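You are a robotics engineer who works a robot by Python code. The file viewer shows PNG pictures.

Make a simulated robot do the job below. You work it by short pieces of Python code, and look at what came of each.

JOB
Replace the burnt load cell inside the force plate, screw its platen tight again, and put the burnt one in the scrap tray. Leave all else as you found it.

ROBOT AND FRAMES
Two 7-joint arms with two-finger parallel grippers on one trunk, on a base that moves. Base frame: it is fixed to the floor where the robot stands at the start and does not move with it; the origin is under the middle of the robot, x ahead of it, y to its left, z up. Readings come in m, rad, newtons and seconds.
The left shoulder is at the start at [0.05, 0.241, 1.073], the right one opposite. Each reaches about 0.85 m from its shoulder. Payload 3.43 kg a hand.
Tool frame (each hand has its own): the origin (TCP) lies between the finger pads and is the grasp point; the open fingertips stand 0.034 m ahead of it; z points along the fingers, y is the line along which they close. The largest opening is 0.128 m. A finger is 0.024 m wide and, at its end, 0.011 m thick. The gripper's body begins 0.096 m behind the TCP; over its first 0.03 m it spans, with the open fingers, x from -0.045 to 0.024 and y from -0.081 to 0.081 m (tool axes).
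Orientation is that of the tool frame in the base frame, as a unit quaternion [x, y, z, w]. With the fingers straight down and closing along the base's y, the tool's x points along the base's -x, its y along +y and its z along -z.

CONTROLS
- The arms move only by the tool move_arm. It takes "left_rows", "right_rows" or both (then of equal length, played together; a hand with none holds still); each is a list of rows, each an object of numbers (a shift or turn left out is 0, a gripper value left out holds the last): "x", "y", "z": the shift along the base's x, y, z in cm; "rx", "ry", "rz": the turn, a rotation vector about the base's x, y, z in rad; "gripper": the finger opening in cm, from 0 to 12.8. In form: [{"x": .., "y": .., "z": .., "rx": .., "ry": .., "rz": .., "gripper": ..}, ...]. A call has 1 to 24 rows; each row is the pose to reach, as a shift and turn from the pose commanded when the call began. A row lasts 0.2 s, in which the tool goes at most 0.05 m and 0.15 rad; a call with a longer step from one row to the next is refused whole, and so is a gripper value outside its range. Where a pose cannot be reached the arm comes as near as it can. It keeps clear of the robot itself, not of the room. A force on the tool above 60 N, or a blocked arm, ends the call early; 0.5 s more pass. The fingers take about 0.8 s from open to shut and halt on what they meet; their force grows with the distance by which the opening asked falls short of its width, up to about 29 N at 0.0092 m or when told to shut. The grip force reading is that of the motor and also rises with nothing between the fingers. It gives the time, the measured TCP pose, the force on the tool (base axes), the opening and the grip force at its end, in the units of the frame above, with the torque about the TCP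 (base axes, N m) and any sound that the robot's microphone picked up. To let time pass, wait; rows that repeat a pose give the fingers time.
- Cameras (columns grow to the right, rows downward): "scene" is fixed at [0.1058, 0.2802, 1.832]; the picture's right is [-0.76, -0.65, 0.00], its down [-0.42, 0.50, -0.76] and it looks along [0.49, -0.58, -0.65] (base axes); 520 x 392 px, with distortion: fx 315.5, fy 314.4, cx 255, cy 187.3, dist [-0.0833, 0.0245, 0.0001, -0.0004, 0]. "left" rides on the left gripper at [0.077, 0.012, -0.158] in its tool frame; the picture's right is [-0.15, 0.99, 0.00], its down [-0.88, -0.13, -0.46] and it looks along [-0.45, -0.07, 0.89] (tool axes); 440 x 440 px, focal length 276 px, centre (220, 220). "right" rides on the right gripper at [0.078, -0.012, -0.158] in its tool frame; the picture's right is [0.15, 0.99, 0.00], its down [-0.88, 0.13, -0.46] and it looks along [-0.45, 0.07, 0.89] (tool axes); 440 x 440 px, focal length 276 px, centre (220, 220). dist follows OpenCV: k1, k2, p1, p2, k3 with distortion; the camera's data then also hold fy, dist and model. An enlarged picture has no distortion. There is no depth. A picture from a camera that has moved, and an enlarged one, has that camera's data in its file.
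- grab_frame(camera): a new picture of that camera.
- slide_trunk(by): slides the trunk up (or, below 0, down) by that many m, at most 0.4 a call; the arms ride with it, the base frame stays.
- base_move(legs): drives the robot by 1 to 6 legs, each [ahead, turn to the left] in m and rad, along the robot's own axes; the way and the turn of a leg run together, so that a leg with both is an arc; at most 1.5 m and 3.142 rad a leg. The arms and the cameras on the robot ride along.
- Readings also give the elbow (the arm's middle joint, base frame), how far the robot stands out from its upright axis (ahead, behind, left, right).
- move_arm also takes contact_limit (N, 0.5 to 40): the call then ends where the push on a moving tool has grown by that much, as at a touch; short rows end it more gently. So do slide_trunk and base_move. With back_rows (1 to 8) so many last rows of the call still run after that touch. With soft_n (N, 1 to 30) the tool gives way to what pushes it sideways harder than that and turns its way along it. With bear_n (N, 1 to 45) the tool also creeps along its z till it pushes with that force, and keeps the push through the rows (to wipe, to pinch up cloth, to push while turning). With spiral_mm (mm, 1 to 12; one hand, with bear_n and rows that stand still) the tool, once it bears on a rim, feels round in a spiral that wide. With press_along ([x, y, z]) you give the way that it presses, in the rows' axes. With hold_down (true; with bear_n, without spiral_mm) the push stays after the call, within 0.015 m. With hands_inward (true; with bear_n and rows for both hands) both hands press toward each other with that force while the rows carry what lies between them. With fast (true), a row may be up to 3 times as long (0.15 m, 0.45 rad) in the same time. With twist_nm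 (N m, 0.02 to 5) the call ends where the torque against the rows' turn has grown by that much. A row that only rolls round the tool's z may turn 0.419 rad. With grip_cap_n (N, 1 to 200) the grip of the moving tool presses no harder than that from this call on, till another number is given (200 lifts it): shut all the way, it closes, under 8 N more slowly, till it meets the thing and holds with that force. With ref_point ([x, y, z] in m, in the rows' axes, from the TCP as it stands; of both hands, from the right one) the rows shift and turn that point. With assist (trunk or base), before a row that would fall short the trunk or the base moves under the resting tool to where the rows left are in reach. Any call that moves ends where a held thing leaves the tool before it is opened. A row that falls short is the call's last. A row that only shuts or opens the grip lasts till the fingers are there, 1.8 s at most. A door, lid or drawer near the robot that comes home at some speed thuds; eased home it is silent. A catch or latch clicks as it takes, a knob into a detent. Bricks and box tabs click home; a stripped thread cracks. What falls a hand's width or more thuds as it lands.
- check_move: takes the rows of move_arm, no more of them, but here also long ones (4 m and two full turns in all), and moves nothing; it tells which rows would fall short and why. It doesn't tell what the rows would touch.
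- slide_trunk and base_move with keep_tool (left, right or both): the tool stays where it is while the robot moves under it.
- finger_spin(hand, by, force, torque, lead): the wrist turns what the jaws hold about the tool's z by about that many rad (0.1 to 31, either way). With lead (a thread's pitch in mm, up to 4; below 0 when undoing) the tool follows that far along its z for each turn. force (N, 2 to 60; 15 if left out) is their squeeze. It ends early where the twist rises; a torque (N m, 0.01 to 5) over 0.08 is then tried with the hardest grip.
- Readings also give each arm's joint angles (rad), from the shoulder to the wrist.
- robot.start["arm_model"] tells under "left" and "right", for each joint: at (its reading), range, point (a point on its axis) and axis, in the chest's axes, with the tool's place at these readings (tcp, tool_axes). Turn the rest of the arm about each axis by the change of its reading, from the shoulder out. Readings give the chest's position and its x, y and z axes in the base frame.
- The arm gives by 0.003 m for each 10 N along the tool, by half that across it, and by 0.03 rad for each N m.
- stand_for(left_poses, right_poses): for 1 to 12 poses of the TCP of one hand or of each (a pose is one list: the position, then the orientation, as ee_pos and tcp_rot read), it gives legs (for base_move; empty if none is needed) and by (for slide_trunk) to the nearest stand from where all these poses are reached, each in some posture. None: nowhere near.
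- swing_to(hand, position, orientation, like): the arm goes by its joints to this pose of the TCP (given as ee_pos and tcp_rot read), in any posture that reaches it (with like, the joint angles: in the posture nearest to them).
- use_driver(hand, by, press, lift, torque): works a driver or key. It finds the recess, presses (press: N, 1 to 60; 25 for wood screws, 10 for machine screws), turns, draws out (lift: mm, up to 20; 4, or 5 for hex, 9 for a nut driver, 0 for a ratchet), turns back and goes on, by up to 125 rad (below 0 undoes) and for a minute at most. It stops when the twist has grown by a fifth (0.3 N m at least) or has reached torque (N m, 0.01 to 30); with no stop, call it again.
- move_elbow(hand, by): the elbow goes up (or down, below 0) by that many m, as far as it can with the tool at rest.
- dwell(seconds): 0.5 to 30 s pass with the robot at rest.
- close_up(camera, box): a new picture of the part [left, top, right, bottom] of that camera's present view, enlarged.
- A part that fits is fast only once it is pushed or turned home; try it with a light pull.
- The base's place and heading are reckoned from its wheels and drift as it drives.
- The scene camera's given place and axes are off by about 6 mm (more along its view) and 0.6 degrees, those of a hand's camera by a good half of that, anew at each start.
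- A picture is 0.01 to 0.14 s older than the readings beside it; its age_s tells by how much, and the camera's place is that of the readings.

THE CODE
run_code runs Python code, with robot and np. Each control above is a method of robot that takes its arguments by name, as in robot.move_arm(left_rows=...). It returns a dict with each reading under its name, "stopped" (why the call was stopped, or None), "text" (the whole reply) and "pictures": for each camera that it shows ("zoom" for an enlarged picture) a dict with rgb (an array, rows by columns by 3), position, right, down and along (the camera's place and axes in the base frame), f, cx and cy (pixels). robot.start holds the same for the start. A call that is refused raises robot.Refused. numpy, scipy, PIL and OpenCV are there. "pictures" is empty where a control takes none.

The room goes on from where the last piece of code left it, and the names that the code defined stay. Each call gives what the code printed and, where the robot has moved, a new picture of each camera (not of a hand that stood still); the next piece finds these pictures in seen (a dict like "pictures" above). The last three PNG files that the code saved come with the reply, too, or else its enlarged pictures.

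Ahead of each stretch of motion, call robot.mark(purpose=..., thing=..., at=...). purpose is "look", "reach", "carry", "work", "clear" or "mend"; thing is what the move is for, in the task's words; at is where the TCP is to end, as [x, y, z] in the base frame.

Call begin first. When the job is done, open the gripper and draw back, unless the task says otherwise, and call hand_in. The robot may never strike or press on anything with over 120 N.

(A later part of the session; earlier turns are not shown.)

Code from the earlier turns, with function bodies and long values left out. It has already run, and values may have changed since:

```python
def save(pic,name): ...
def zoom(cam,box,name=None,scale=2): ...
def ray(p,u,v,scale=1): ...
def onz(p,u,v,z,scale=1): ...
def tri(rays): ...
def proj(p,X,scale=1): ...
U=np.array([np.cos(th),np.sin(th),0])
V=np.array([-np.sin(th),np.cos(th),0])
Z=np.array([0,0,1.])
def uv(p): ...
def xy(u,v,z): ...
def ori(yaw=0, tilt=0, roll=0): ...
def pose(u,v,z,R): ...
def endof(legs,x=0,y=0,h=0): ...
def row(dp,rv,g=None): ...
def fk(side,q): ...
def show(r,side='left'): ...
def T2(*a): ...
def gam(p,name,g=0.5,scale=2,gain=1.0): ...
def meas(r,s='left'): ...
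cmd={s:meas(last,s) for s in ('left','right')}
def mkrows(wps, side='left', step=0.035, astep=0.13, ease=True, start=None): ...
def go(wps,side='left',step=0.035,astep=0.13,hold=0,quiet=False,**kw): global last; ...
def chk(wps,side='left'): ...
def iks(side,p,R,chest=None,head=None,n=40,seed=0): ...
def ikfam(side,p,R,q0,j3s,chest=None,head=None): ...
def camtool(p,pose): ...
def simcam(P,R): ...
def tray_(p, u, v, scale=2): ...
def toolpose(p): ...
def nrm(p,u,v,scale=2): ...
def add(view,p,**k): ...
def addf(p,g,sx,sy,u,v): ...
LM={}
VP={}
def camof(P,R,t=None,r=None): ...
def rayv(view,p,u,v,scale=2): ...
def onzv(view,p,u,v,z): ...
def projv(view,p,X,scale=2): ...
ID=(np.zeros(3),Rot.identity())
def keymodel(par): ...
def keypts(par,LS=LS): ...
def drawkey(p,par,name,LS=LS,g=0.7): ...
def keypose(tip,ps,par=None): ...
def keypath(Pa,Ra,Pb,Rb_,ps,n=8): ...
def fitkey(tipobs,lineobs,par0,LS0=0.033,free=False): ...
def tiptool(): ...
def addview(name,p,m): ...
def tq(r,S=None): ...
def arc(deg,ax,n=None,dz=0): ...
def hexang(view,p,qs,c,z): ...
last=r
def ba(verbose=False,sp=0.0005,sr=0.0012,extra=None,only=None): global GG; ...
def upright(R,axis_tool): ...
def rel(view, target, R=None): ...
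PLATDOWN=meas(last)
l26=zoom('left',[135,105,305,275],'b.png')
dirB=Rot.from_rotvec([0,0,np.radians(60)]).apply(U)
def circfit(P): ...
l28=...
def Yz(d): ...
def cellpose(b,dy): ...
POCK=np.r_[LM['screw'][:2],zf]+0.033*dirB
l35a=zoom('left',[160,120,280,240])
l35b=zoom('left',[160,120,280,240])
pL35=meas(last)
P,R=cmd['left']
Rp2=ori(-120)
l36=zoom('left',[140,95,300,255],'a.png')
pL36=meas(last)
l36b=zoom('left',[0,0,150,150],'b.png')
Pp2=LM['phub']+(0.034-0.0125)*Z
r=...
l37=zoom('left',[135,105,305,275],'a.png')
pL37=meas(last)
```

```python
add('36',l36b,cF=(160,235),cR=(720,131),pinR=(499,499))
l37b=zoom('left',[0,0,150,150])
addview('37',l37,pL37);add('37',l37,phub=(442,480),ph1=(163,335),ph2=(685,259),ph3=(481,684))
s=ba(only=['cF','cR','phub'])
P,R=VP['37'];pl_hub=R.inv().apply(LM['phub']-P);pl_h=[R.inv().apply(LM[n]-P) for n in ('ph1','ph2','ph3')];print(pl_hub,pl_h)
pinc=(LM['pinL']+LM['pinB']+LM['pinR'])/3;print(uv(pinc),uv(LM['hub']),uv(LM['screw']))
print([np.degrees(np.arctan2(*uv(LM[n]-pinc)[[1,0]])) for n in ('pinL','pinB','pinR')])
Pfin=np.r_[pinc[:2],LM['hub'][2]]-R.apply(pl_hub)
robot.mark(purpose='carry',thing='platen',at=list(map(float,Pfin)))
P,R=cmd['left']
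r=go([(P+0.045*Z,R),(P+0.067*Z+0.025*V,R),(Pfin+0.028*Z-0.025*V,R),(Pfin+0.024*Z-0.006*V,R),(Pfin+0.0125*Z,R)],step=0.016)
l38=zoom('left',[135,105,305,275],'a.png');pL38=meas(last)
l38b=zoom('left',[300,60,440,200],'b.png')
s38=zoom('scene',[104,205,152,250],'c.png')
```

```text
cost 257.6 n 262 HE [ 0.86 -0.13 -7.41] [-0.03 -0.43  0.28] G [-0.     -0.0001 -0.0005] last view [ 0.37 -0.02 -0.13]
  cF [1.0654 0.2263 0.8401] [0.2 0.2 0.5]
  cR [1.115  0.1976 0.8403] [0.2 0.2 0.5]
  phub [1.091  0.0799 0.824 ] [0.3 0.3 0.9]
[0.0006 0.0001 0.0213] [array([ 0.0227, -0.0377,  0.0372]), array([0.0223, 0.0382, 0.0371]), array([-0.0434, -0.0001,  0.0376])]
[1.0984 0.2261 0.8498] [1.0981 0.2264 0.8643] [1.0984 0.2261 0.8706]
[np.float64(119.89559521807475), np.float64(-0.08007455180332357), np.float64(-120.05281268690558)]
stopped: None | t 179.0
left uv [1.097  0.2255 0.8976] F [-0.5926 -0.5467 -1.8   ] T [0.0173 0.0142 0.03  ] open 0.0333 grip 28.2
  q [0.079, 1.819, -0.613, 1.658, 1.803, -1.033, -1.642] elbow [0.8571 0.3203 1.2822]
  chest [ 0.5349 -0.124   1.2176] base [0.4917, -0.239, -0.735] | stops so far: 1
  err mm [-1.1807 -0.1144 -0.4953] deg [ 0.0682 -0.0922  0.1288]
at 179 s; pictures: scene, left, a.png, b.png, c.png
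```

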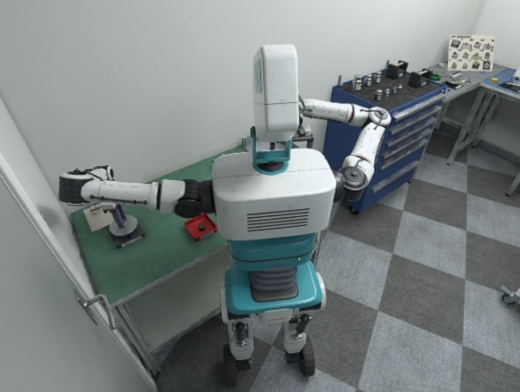

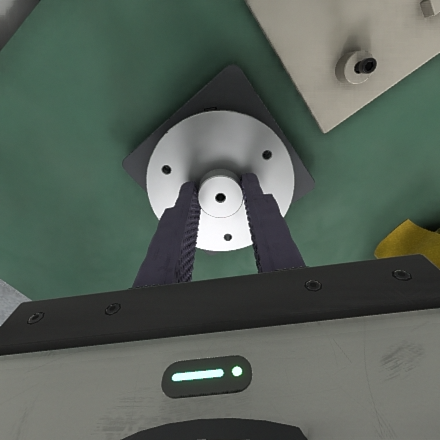

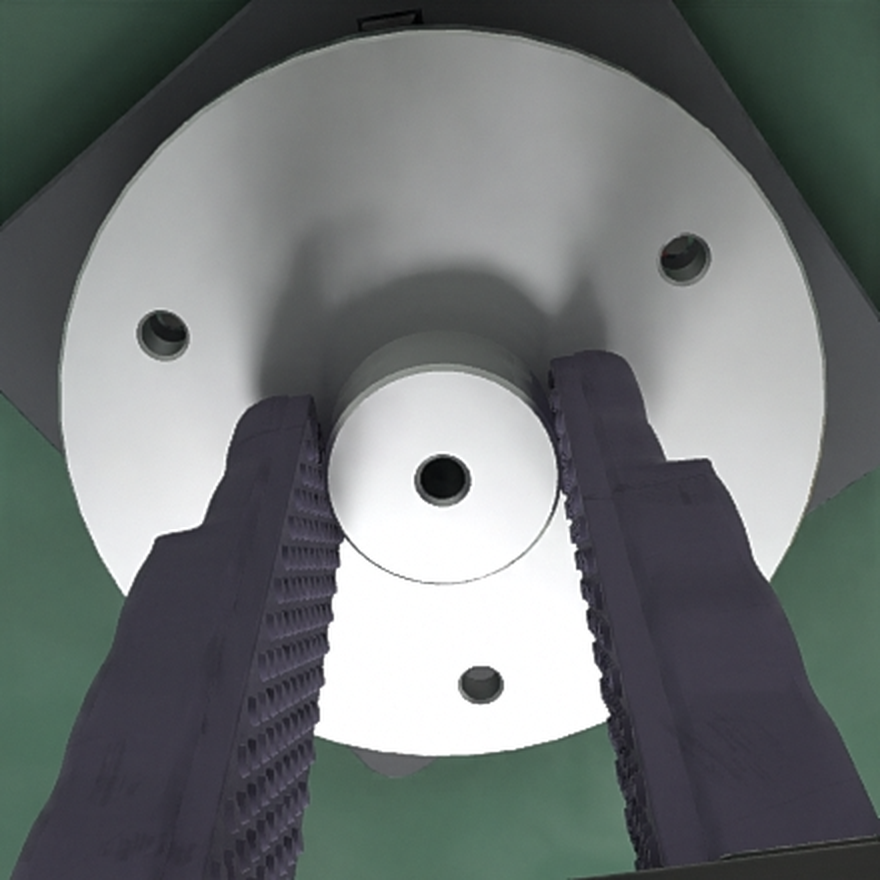

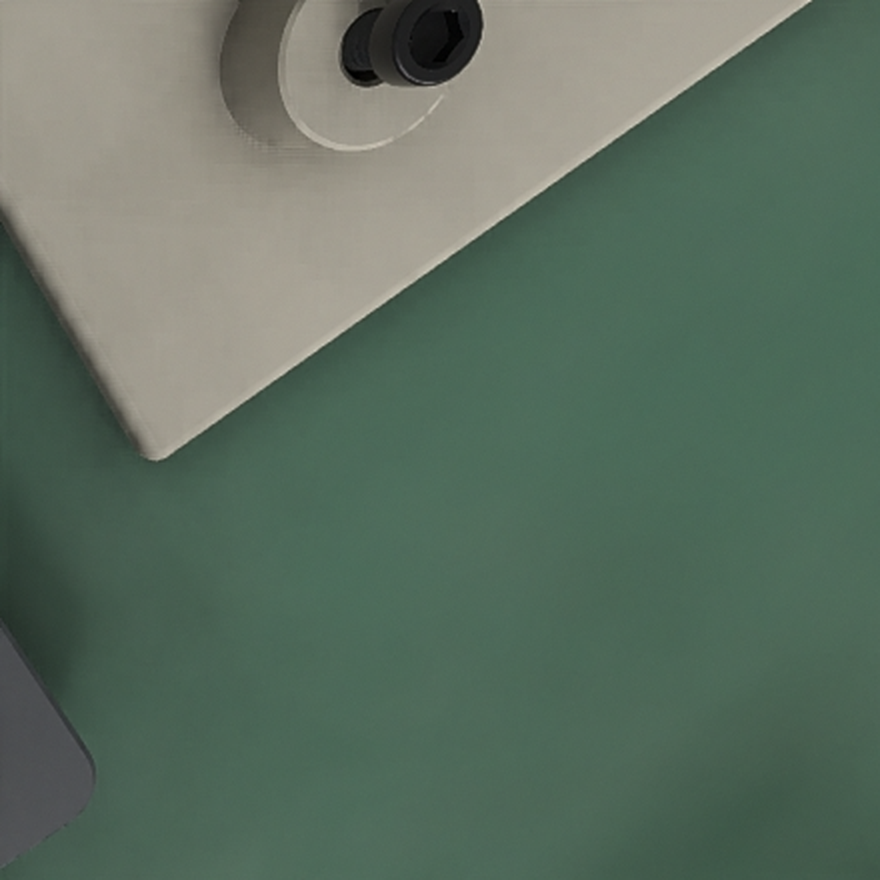

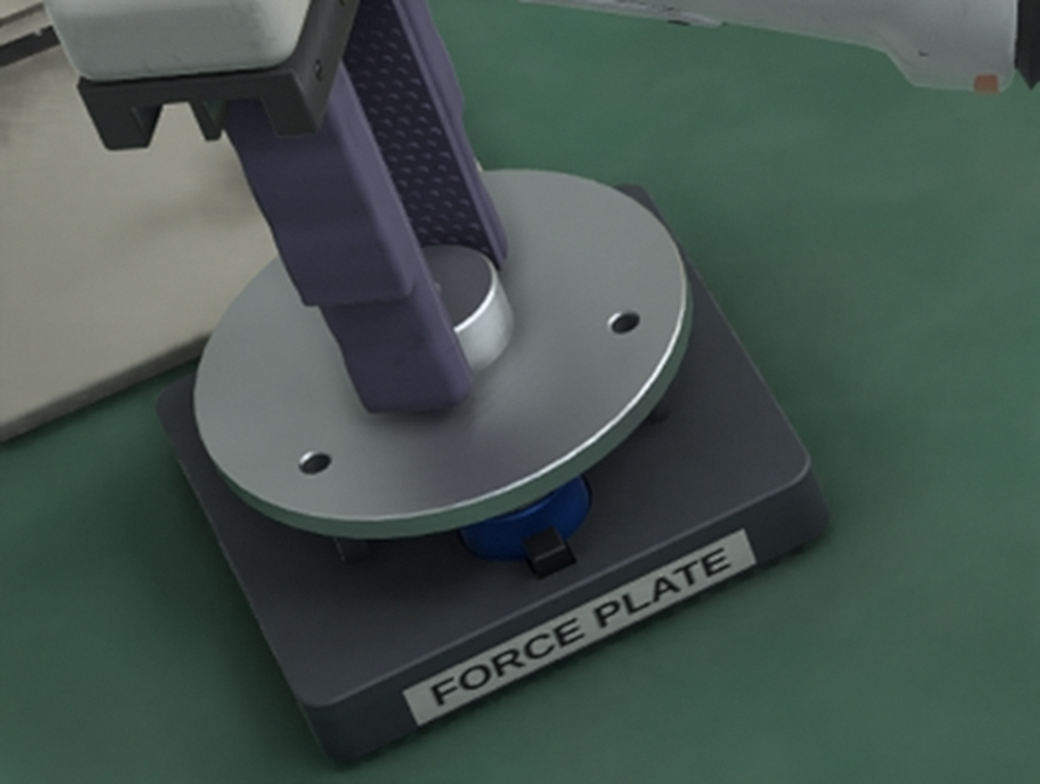

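```python
addview('38',l38,pL38);add('38',l38,sl1=(356,19),sl2=(422,8));add('38',l38b,shead=(440,37))
s=ba()
P,R=VP['38'];d=np.r_[pinc[:2],LM['hub'][2]]-(P+R.apply(pl_hub));print('to go',uv(d))
for h,n in zip(pl_h,('pinL','pinB','pinR')): print(uv(LM[n]-P-R.apply(h)))
if np.linalg.norm(d[:2])<0.003:
    P,R=cmd['left']
    r=go([(P+d+0.0105*Z,R),(P+d-0.003*Z,R)],step=0.0015,contact_limit=6)
    l39=zoom('left',[135,105,305,275],'a.png');pL39=meas(last)
    s39=zoom('scene',[104,210,152,250],'c.png')
```

```text
cost 261.0 n 268 HE [ 0.86 -0.11 -7.39] [-0.03 -0.43  0.27] G [-0.     -0.0001 -0.0005] last view [ 0.07  0.31 -0.41]
to go [ 0.0003 -0.0001 -0.0113]
[ 0.0002  0.     -0.0097]
[ 0.0003 -0.0001 -0.01  ]
[ 0.0003 -0.0001 -0.0094]
stopped: stopped in row 11 (left hand): the force on the tool changed by as much as was asked; the commanded pose now lies on the row's line, as far along as the tool got | t 181.9
left uv [1.0982 0.2261 0.8852] F [-0.2251 -0.3596 -2.5   ] T [-0.0435  0.0105 -0.02  ] open 0.0333 grip 28.7
  q [0.066, 1.791, -0.607, 1.646, 1.777, -1.028, -1.635] elbow [0.8541 0.3202 1.274 ]
  chest [ 0.5347 -0.124   1.2176] base [0.4917, -0.239, -0.735] | stopped in row 11 (left hand): the force on the tool changed by as much as was asked; the commanded pose now lies on the row's line, as far along as the tool got
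  err mm [0. 0. 0.] deg [0. 0. 0.]
at 182 s; pictures: scene, left, a.png, c.png
```

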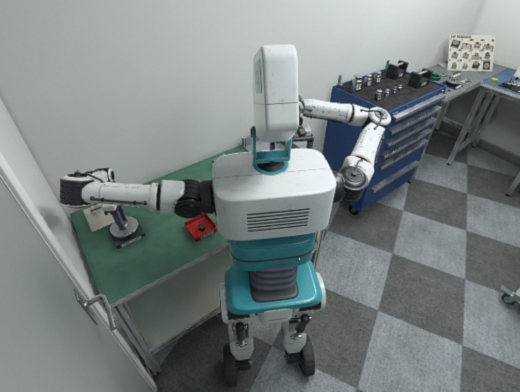

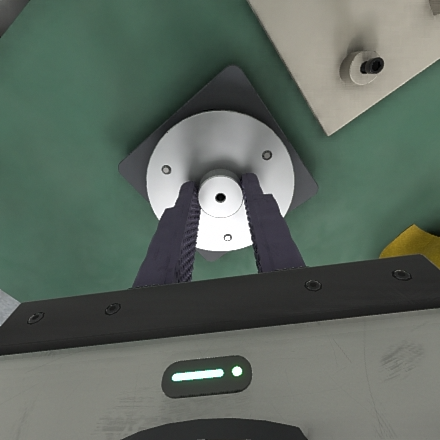

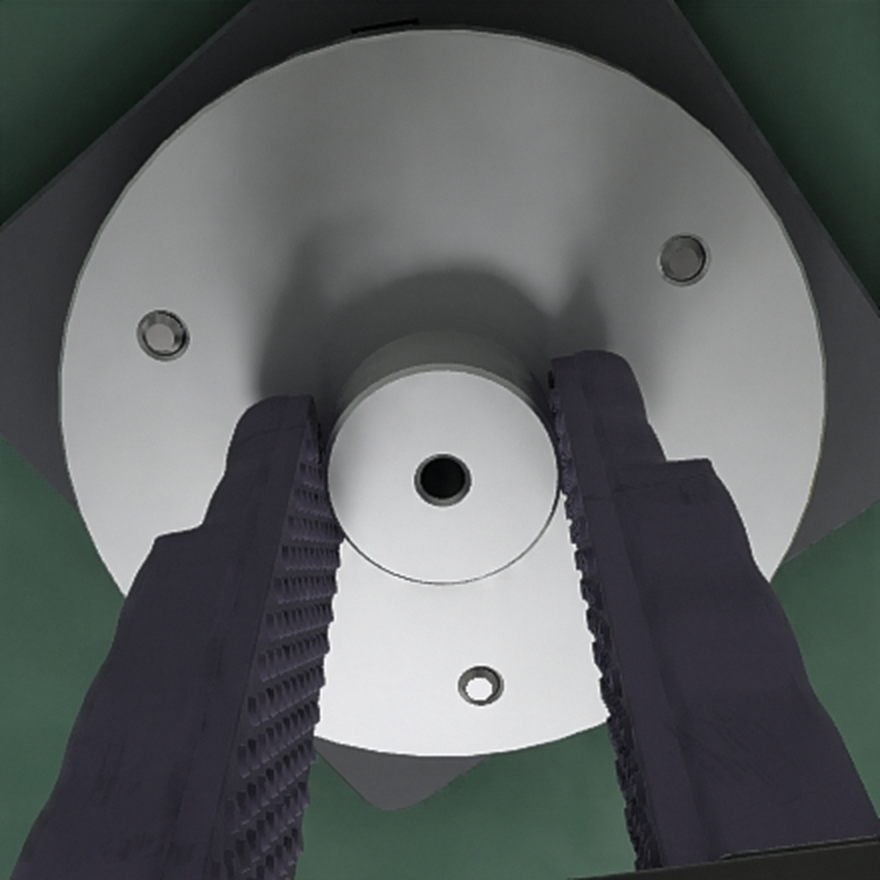

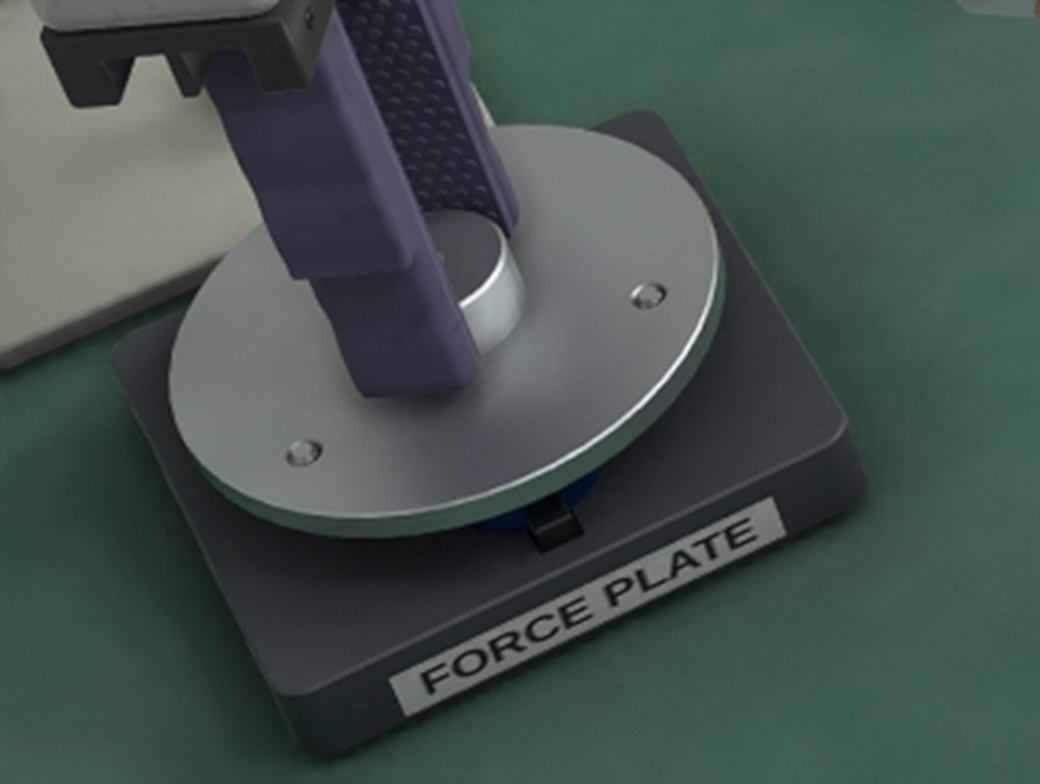

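```python
P,R=cmd['left']
robot.mark(purpose='clear',thing='platen',at=list(map(float,P+0.03*Z)))
r=go([(P,R,4.2)],hold=1,quiet=True)
sh=LM['shead'];print(uv(sh),uv(LM['holder']))
Rs2=ori(20);Ps2=sh+(0.034-0.005)*Z
robot.mark(purpose='reach',thing='platen screw',at=list(map(float,Ps2)))
r=go([(P+0.02*Z,R,4.2),(P+0.035*Z+0.02*U,ori(-95),2.0),(Ps2+0.035*Z-0.015*U,ori(8),2.0),(Ps2+0.014*Z,Rs2,2.0)],step=0.015,astep=0.145)
l40=zoom('left',[160,120,280,240],'a.png');pL40=meas(last)
l40b=zoom('left',[150,0,350,200],'b.png')
s40=zoom('scene',[104,210,152,250],'c.png')
```

```text
[1.2319 0.2285 0.8444] [1.2321 0.2275 0.8278]
stopped: None | t 187.2
left uv [1.2312 0.2287 0.8892] F [ 0.1199 -0.075   0.7   ] T [-0.0075 -0.012  -0.02  ] open 0.0193 grip 0.1
  q [0.733, 1.044, -0.328, 0.88, 0.97, -1.663, 0.421] elbow [0.93   0.233  1.1102]
  chest [ 0.5346 -0.1242  1.2174] base [0.4917, -0.239, -0.735] | stops so far: 1
  err mm [-0.7084  0.1897  1.7739] deg [0.2972 0.2074 0.173 ]
at 187 s; pictures: scene, left, a.png, b.png, c.png
```

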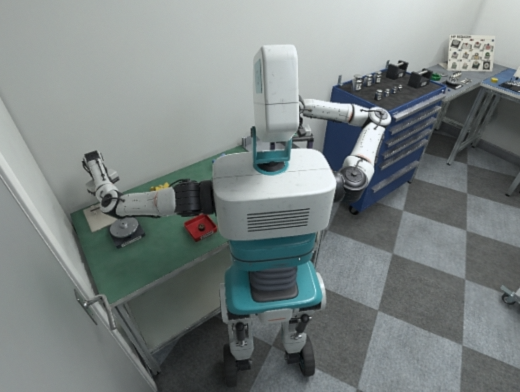

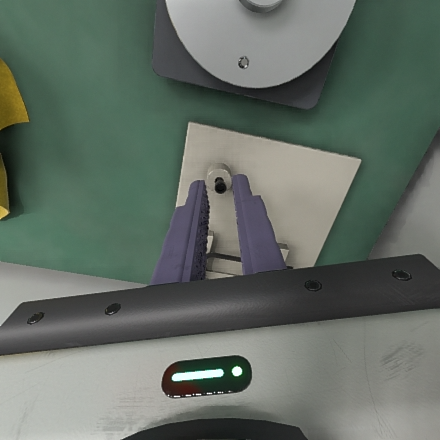

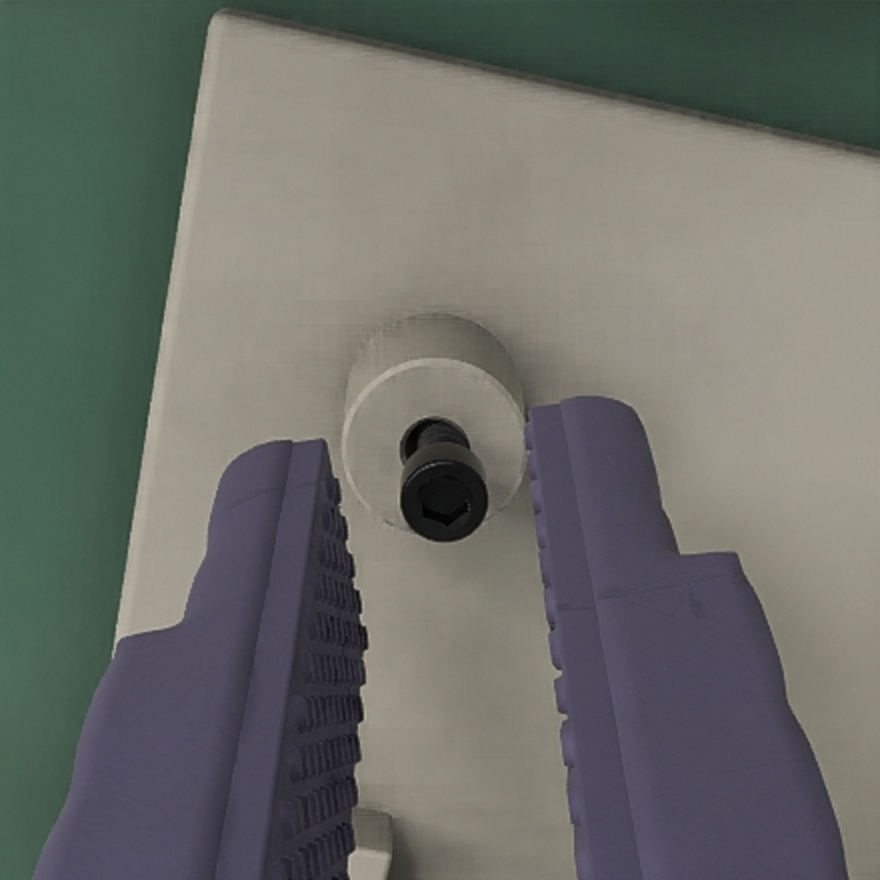

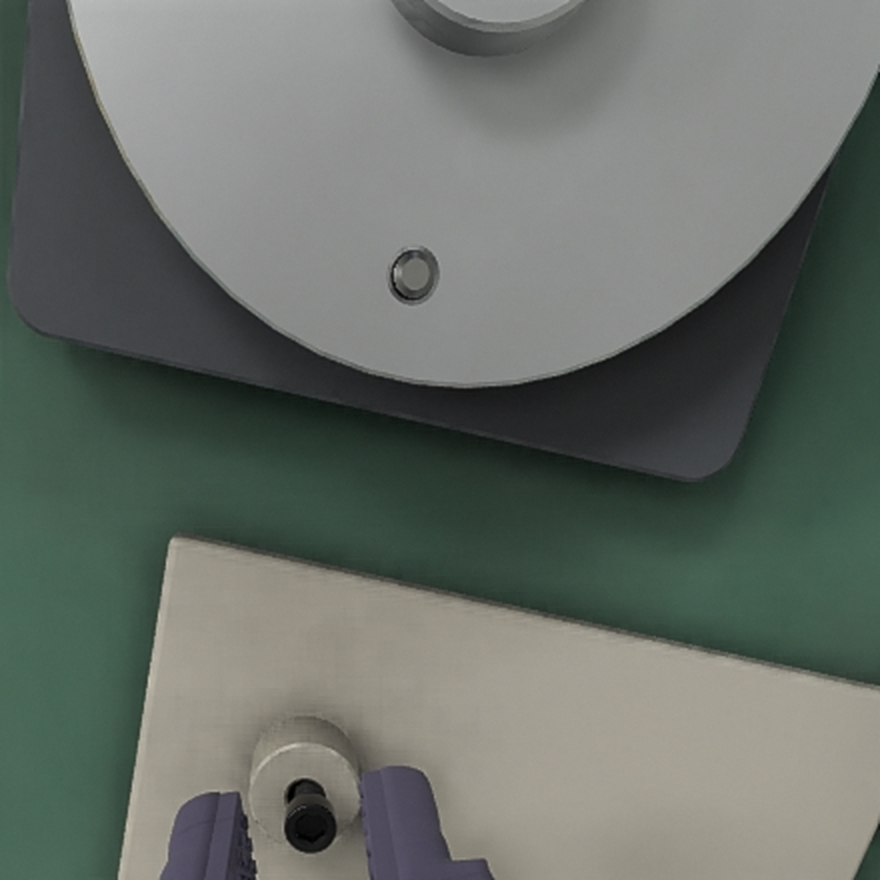

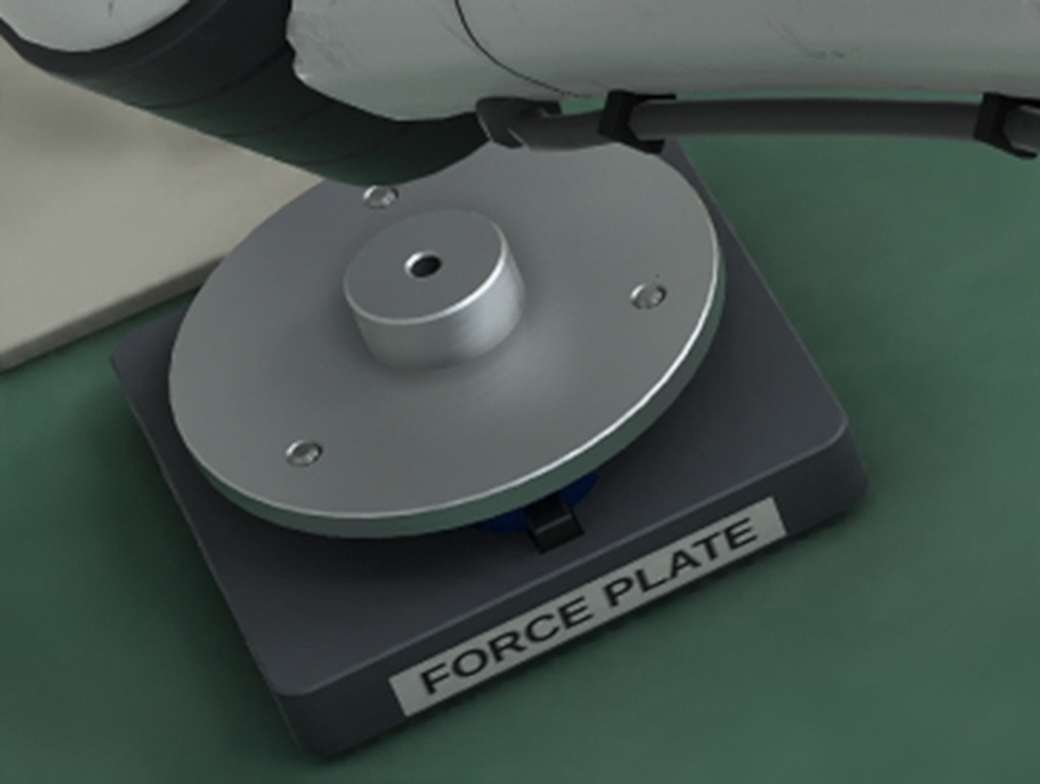

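```python
addview('40',l40,pL40);add('40',l40,shead=(444,501),holder=(433,449));add('40',l40b,pinB=(415,273))
s=ba(only=['shead','holder'])
t=0.7*LM['holder']+0.3*LM['shead'];Ps2=np.r_[t[:2],LM['shead'][2]+0.029];print(uv(Ps2-VP['40'][0]))
r=go([(rel('40',Ps2),Rs2)],step=0.006,contact_limit=3)
if not r['stopped']:
    r=go([(cmd['left'][0],Rs2,0.25)],hold=2)
    l41=zoom('left',[180,140,260,220]);gam(l41,'a.png',0.8,gain=1.2);pL41=meas(last)
    robot.mark(purpose='carry',thing='platen screw',at=list(map(float,LM['screw']+0.033*Z)))
    r=go([(cmd['left'][0]+0.028*Z,Rs2)],step=0.005,contact_limit=5)
    l42=zoom('left',[195,160,245,210]);gam(l42,'b.png',0.7,gain=1.3);pL42=meas(last)
```

```text
cost 263.6 n 274 HE [ 0.84 -0.1  -7.37] [-0.02 -0.42  0.27] G [-0.     -0.0001 -0.0005] last view [ 0.08 -0.11 -0.28]
  holder [1.2321 0.2275 0.8278] [0.2 0.2 0.4]
  shead [1.2319 0.2286 0.8445] [0.2 0.2 0.4]
[ 0.0009 -0.0003 -0.0156]
stopped: None | t 188.3
left uv [1.2326 0.2282 0.874 ] F [-0.5321  0.0829  0.2   ] T [-0.0315  0.003  -0.01  ] open 0.0193 grip 0.1
  q [0.723, 1.025, -0.332, 0.85, 0.962, -1.628, 0.408] elbow [0.9358 0.2284 1.1043]
  chest [ 0.5346 -0.1242  1.2174] base [0.4917, -0.239, -0.735] | stops so far: 1
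  err mm [-0.1353  0.0461  2.1263] deg [ 0.2972  0.2074 -0.0558]
stopped: None | t 189.5
left uv [1.2327 0.2272 0.8721] F [0.0975 0.0224 0.5   ] T [ 0.0067 -0.0292 -0.03  ] open 0.0084 grip 21.2
  q [0.728, 1.021, -0.335, 0.846, 0.96, -1.628, 0.407] elbow [0.9306 0.2247 1.1021]
  chest [ 0.5346 -0.1242  1.2174] base [0.4917, -0.239, -0.735] | stops so far: 1
  err mm [-0.0086 -0.9509  0.2263] deg [ 0.2972  0.2074 -0.0558]
stopped: None | t 191.3
left uv [1.2338 0.2263 0.9013] F [-0.764   0.6452 -0.6   ] T [-0.0262  0.0248  0.    ] open 0.0084 grip 21.3
  q [0.764, 1.045, -0.33, 0.881, 0.958, -1.693, 0.417] elbow [0.934  0.2301 1.1132]
  chest [ 0.5346 -0.1242  1.2174] base [0.4917, -0.239, -0.735] | stops so far: 1
  err mm [ 1.0175 -1.8436  1.4263] deg [ 0.2972  0.2074 -0.0558]
at 191 s; pictures: scene, left, a.png, b.png
```

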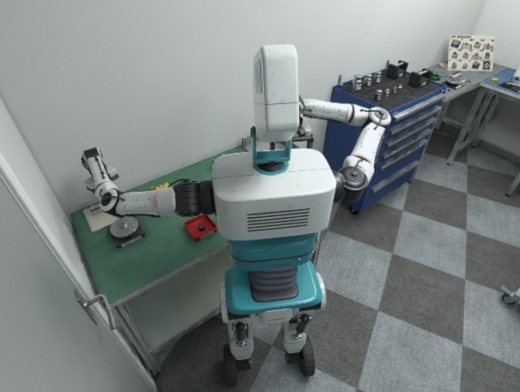

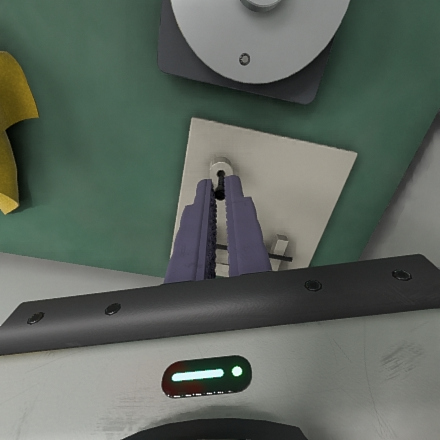

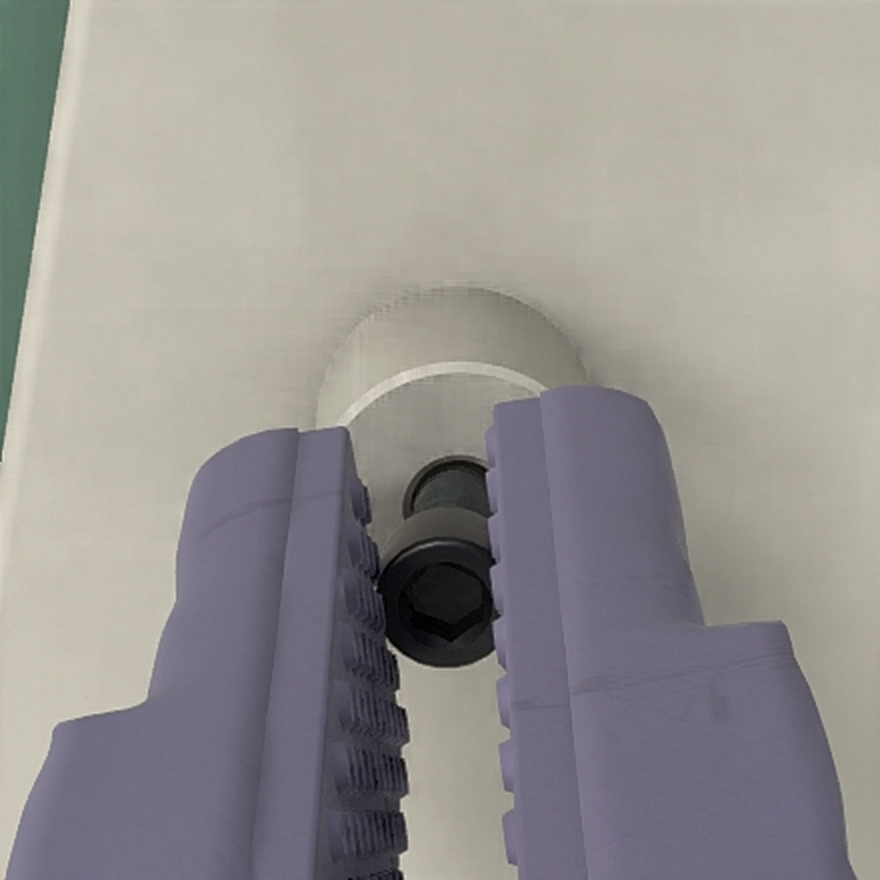

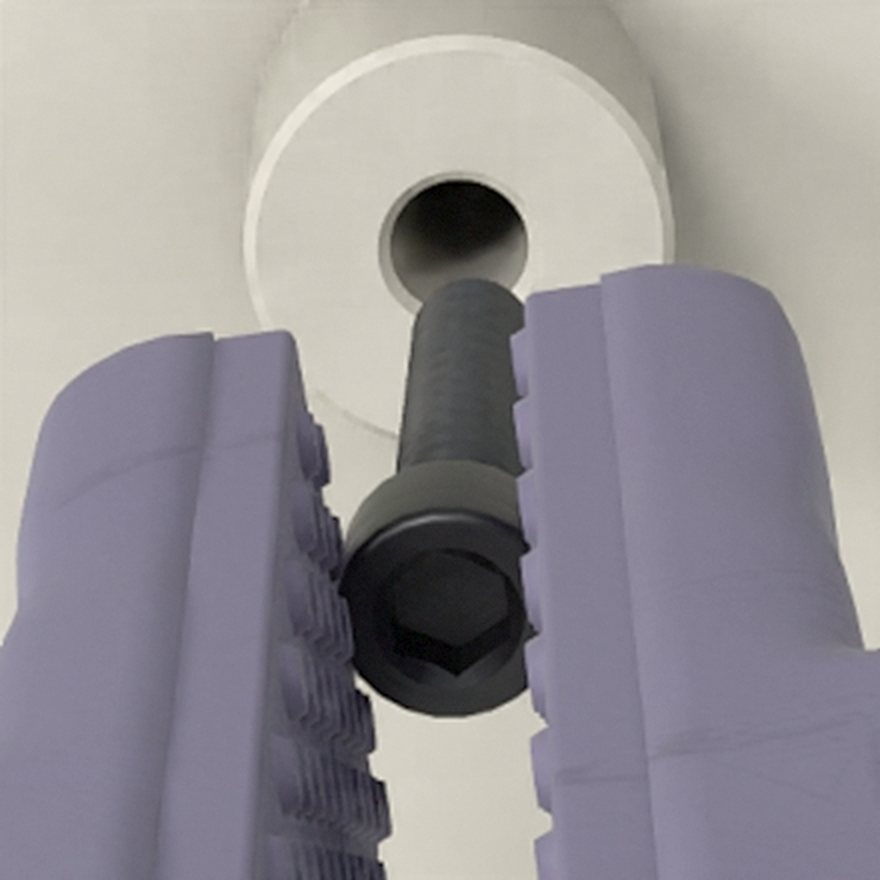

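```python
addview('42',l42,pL42);add('42',l42,holder=(457,248))
addview('41',l41,pL41);add('41',l41,holder=(458,508))
s=ba()
def toolray(p,u,v):
    o,M=camof(*ID);d=M@np.r_[nrm(p,u,v),1];return o,d/np.linalg.norm(d)
def tool_at(p,u,v,z):
    o,d=toolray(p,u,v);return o+d*(z-o[2])/d[2]
zh=VP['41'][0][2]-LM['shead'][2]
scr_head=tool_at(l42,447,612,zh);scr_tip=tool_at(l42,473,335,zh+0.0353);print(scr_head,scr_tip)
Ri=upright(ori(20),scr_tip-scr_head)
HOLE=np.r_[LM['screw'][:2],LM['hub'][2]]
Pi=HOLE-Ri.apply(scr_tip)
P,R=cmd['left']
r=go([(P+0.025*Z-0.012*U,R),(P+0.048*Z-0.06*U,Ri),(Pi+0.02*Z+0.012*U,Ri),(Pi+0.005*Z,Ri)],step=0.016)
l43=zoom('left',[140,95,300,255],'a.png');pL43=meas(last)
l43c=zoom('left',[195,160,245,210]);gam(l43c,'b.png',0.7,gain=1.3)
```

```text
cost 269.5 n 278 HE [ 0.81 -0.09 -7.34] [-0.03 -0.42  0.28] G [-0.0001 -0.0002 -0.0005] last view [ 0.54 -0.39  0.2 ]
[-0.0001 -0.      0.0284] [-0.      0.0014  0.0637]
stopped: None | t 194.1
left uv [1.0972 0.2267 0.9335] F [-0.5175 -0.4268 -0.2   ] T [-0.0075 -0.012  -0.03  ] open 0.0084 grip 21.2
  q [-0.354, 1.15, 0.616, 1.677, 1.222, -1.794, 0.731] elbow [0.8175 0.3235 1.1036]
  chest [ 0.5345 -0.1242  1.2178] base [0.4917, -0.239, -0.735] | stops so far: 1
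  err mm [-0.7038 -0.38    0.495 ] deg [-0.0934 -0.2065  0.2905]
at 194 s; pictures: scene, left, a.png, b.png
```

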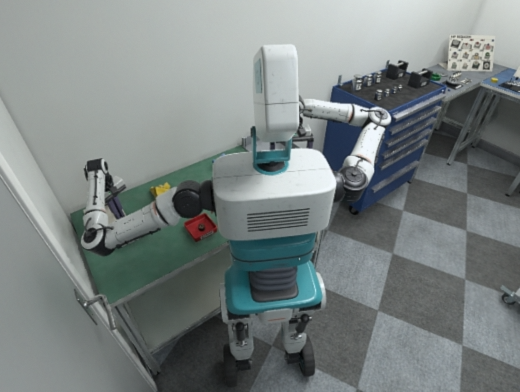

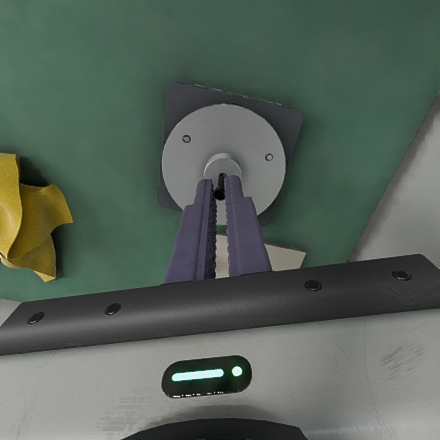

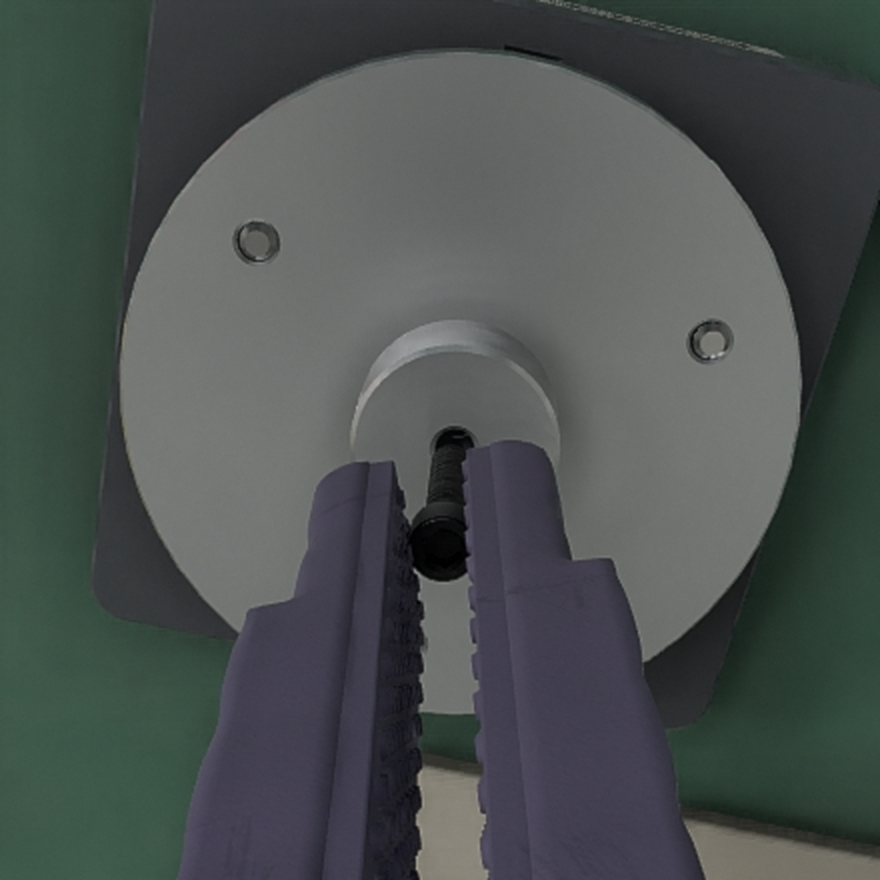

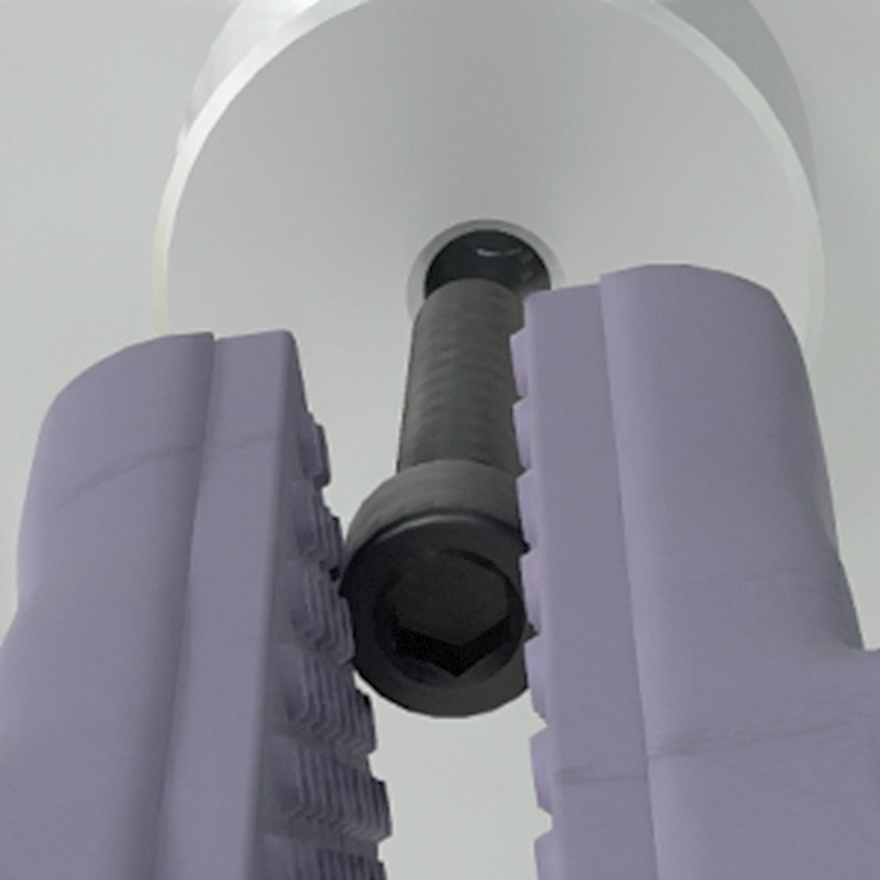

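```python
addview('43',l43,pL43);add('43',l43,pinR=(256,242),pinL=(712,342))
s=ba()
hole=onzv('43',l43c,486,295,LM['hub'][2]);print('hole vs axis',uv(hole-HOLE))
P,R=VP['43'];d=(hole+HOLE)/2-(P+R.apply(scr_tip));print('to go',uv(d))
if np.linalg.norm(d[:2])<0.003:
    P,R=cmd['left']
    r=go([(P+d+0.003*Z,R),(P+d-0.029*Z,R)],step=0.002,contact_limit=4)
    print(r['text'].splitlines()[-3:])
    l44=zoom('left',[140,95,300,255],'a.png');pL44=meas(last)
    l44c=zoom('left',[195,160,245,210]);gam(l44c,'b.png',0.7,gain=1.3)
```

```text
cost 271.1 n 282 HE [ 0.81 -0.09 -7.35] [-0.03 -0.42  0.28] G [-0.0001 -0.0002 -0.0006] last view [0.12 0.19 0.32]
hole vs axis [ 0.0004 -0.     -0.    ]
to go [-0.0003  0.0005 -0.006 ]
stopped: stopped in row 19 (left hand): the force on the tool changed by as much as was asked; the commanded pose now lies on the row's line, as far along as the tool got | t 198.4
left uv [1.0987 0.2268 0.903 ] F [-0.4414  1.0272  0.7   ] T [0.0922 0.0007 0.    ] open 0.0084 grip 21.4
  q [-0.358, 1.117, 0.555, 1.658, 1.183, -1.726, 0.716] elbow [0.8087 0.3214 1.0924]
  chest [ 0.5345 -0.1241  1.2177] base [0.4917, -0.239, -0.735] | stopped in row 19 (left hand): the force on the tool changed by as much as was asked; the commanded pose now lies on the row's line, as far along as the tool got
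  err mm [0. 0. 0.] deg [0. 0. 0.]
['chest axes: [[0.74, -0.6726, 0.0001], [0.6726, 0.74, 0.0], [-0.0001, 0.0001, 1.0]]', 'stops so far: 1', "stopped in row 19 (left hand): the force on the tool changed by as much as was asked; the commanded pose now lies on the row's line, as far along as the tool got"]
at 198 s; pictures: scene, left, a.png, b.png
```

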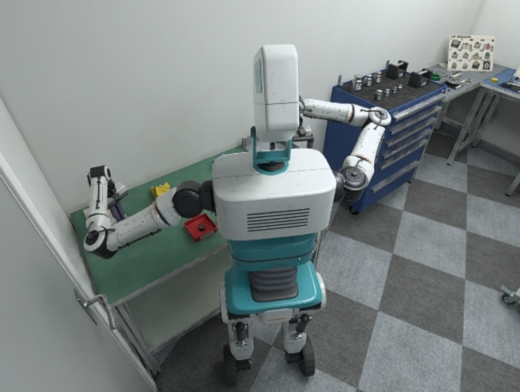

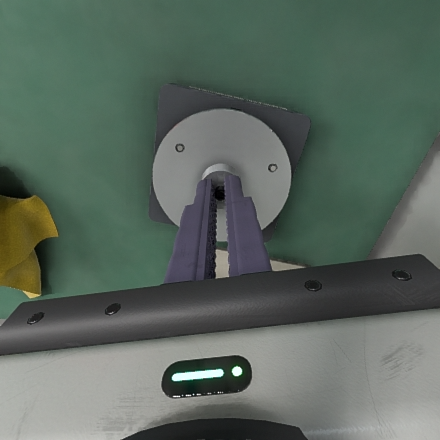

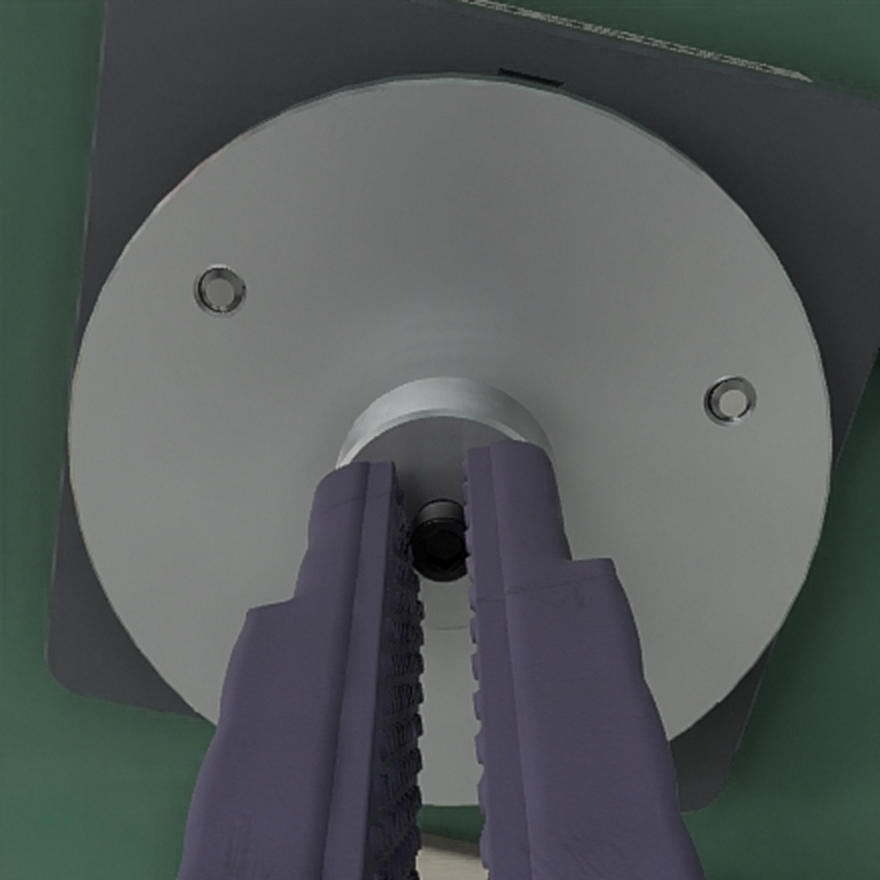

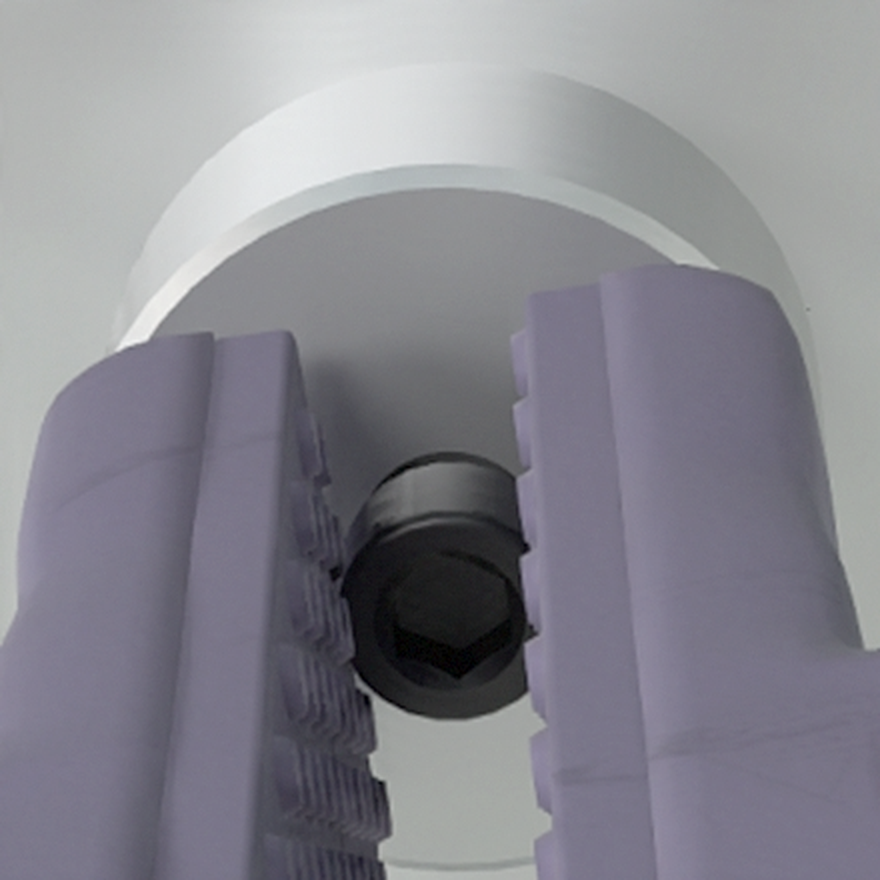

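```python
addview('44',l44,pL44);add('44',l44,pinR=(220,292),pinL=(733,403))
s=ba()
cmd['left']=(VP['44'][0],Ri)
zt_=(VP['44'][0]+VP['44'][1].apply(scr_head))[2];print('head top',zt_,LM['screw'][2])
Pw=np.r_[LM['screw'][:2],zt_+0.0288]
robot.mark(purpose='work',thing='platen screw',at=list(map(float,LM['screw']+0.029*Z)))
P,R=cmd['left']
rows=[row([0,0,0],[0,0,0],1.7)]+mkrows([(Pw,ori(20))],astep=0.025)
r=robot.move_arm(left_rows=rows);last=r;cmd['left']=(Pw,ori(20));show(r)
l45=zoom('left',[140,95,300,255],'a.png');pL45=meas(last)
l45c=zoom('left',[195,160,245,210]);gam(l45c,'b.png',0.7,gain=1.3)
```

```text
cost 271.9 n 286 HE [ 0.81 -0.09 -7.36] [-0.03 -0.42  0.28] G [-0.0001 -0.0002 -0.0007] last view [-0.13 -0.04  0.11]
head top 0.8745209159467635 0.8706360859993526
stopped: None | t 199.8
left uv [1.0986 0.227  0.9022] F [-0.2027 -0.4571  0.1   ] T [ 0.036  -0.0225  0.    ] open 0.0174 grip 0.1
  q [-0.339, 1.147, 0.506, 1.658, 1.18, -1.731, 0.744] elbow [0.8158 0.3235 1.0983]
  chest [ 0.5345 -0.1242  1.2178] base [0.4917, -0.239, -0.735] | stops so far: 1
at 200 s; pictures: scene, left, a.png, b.png
```

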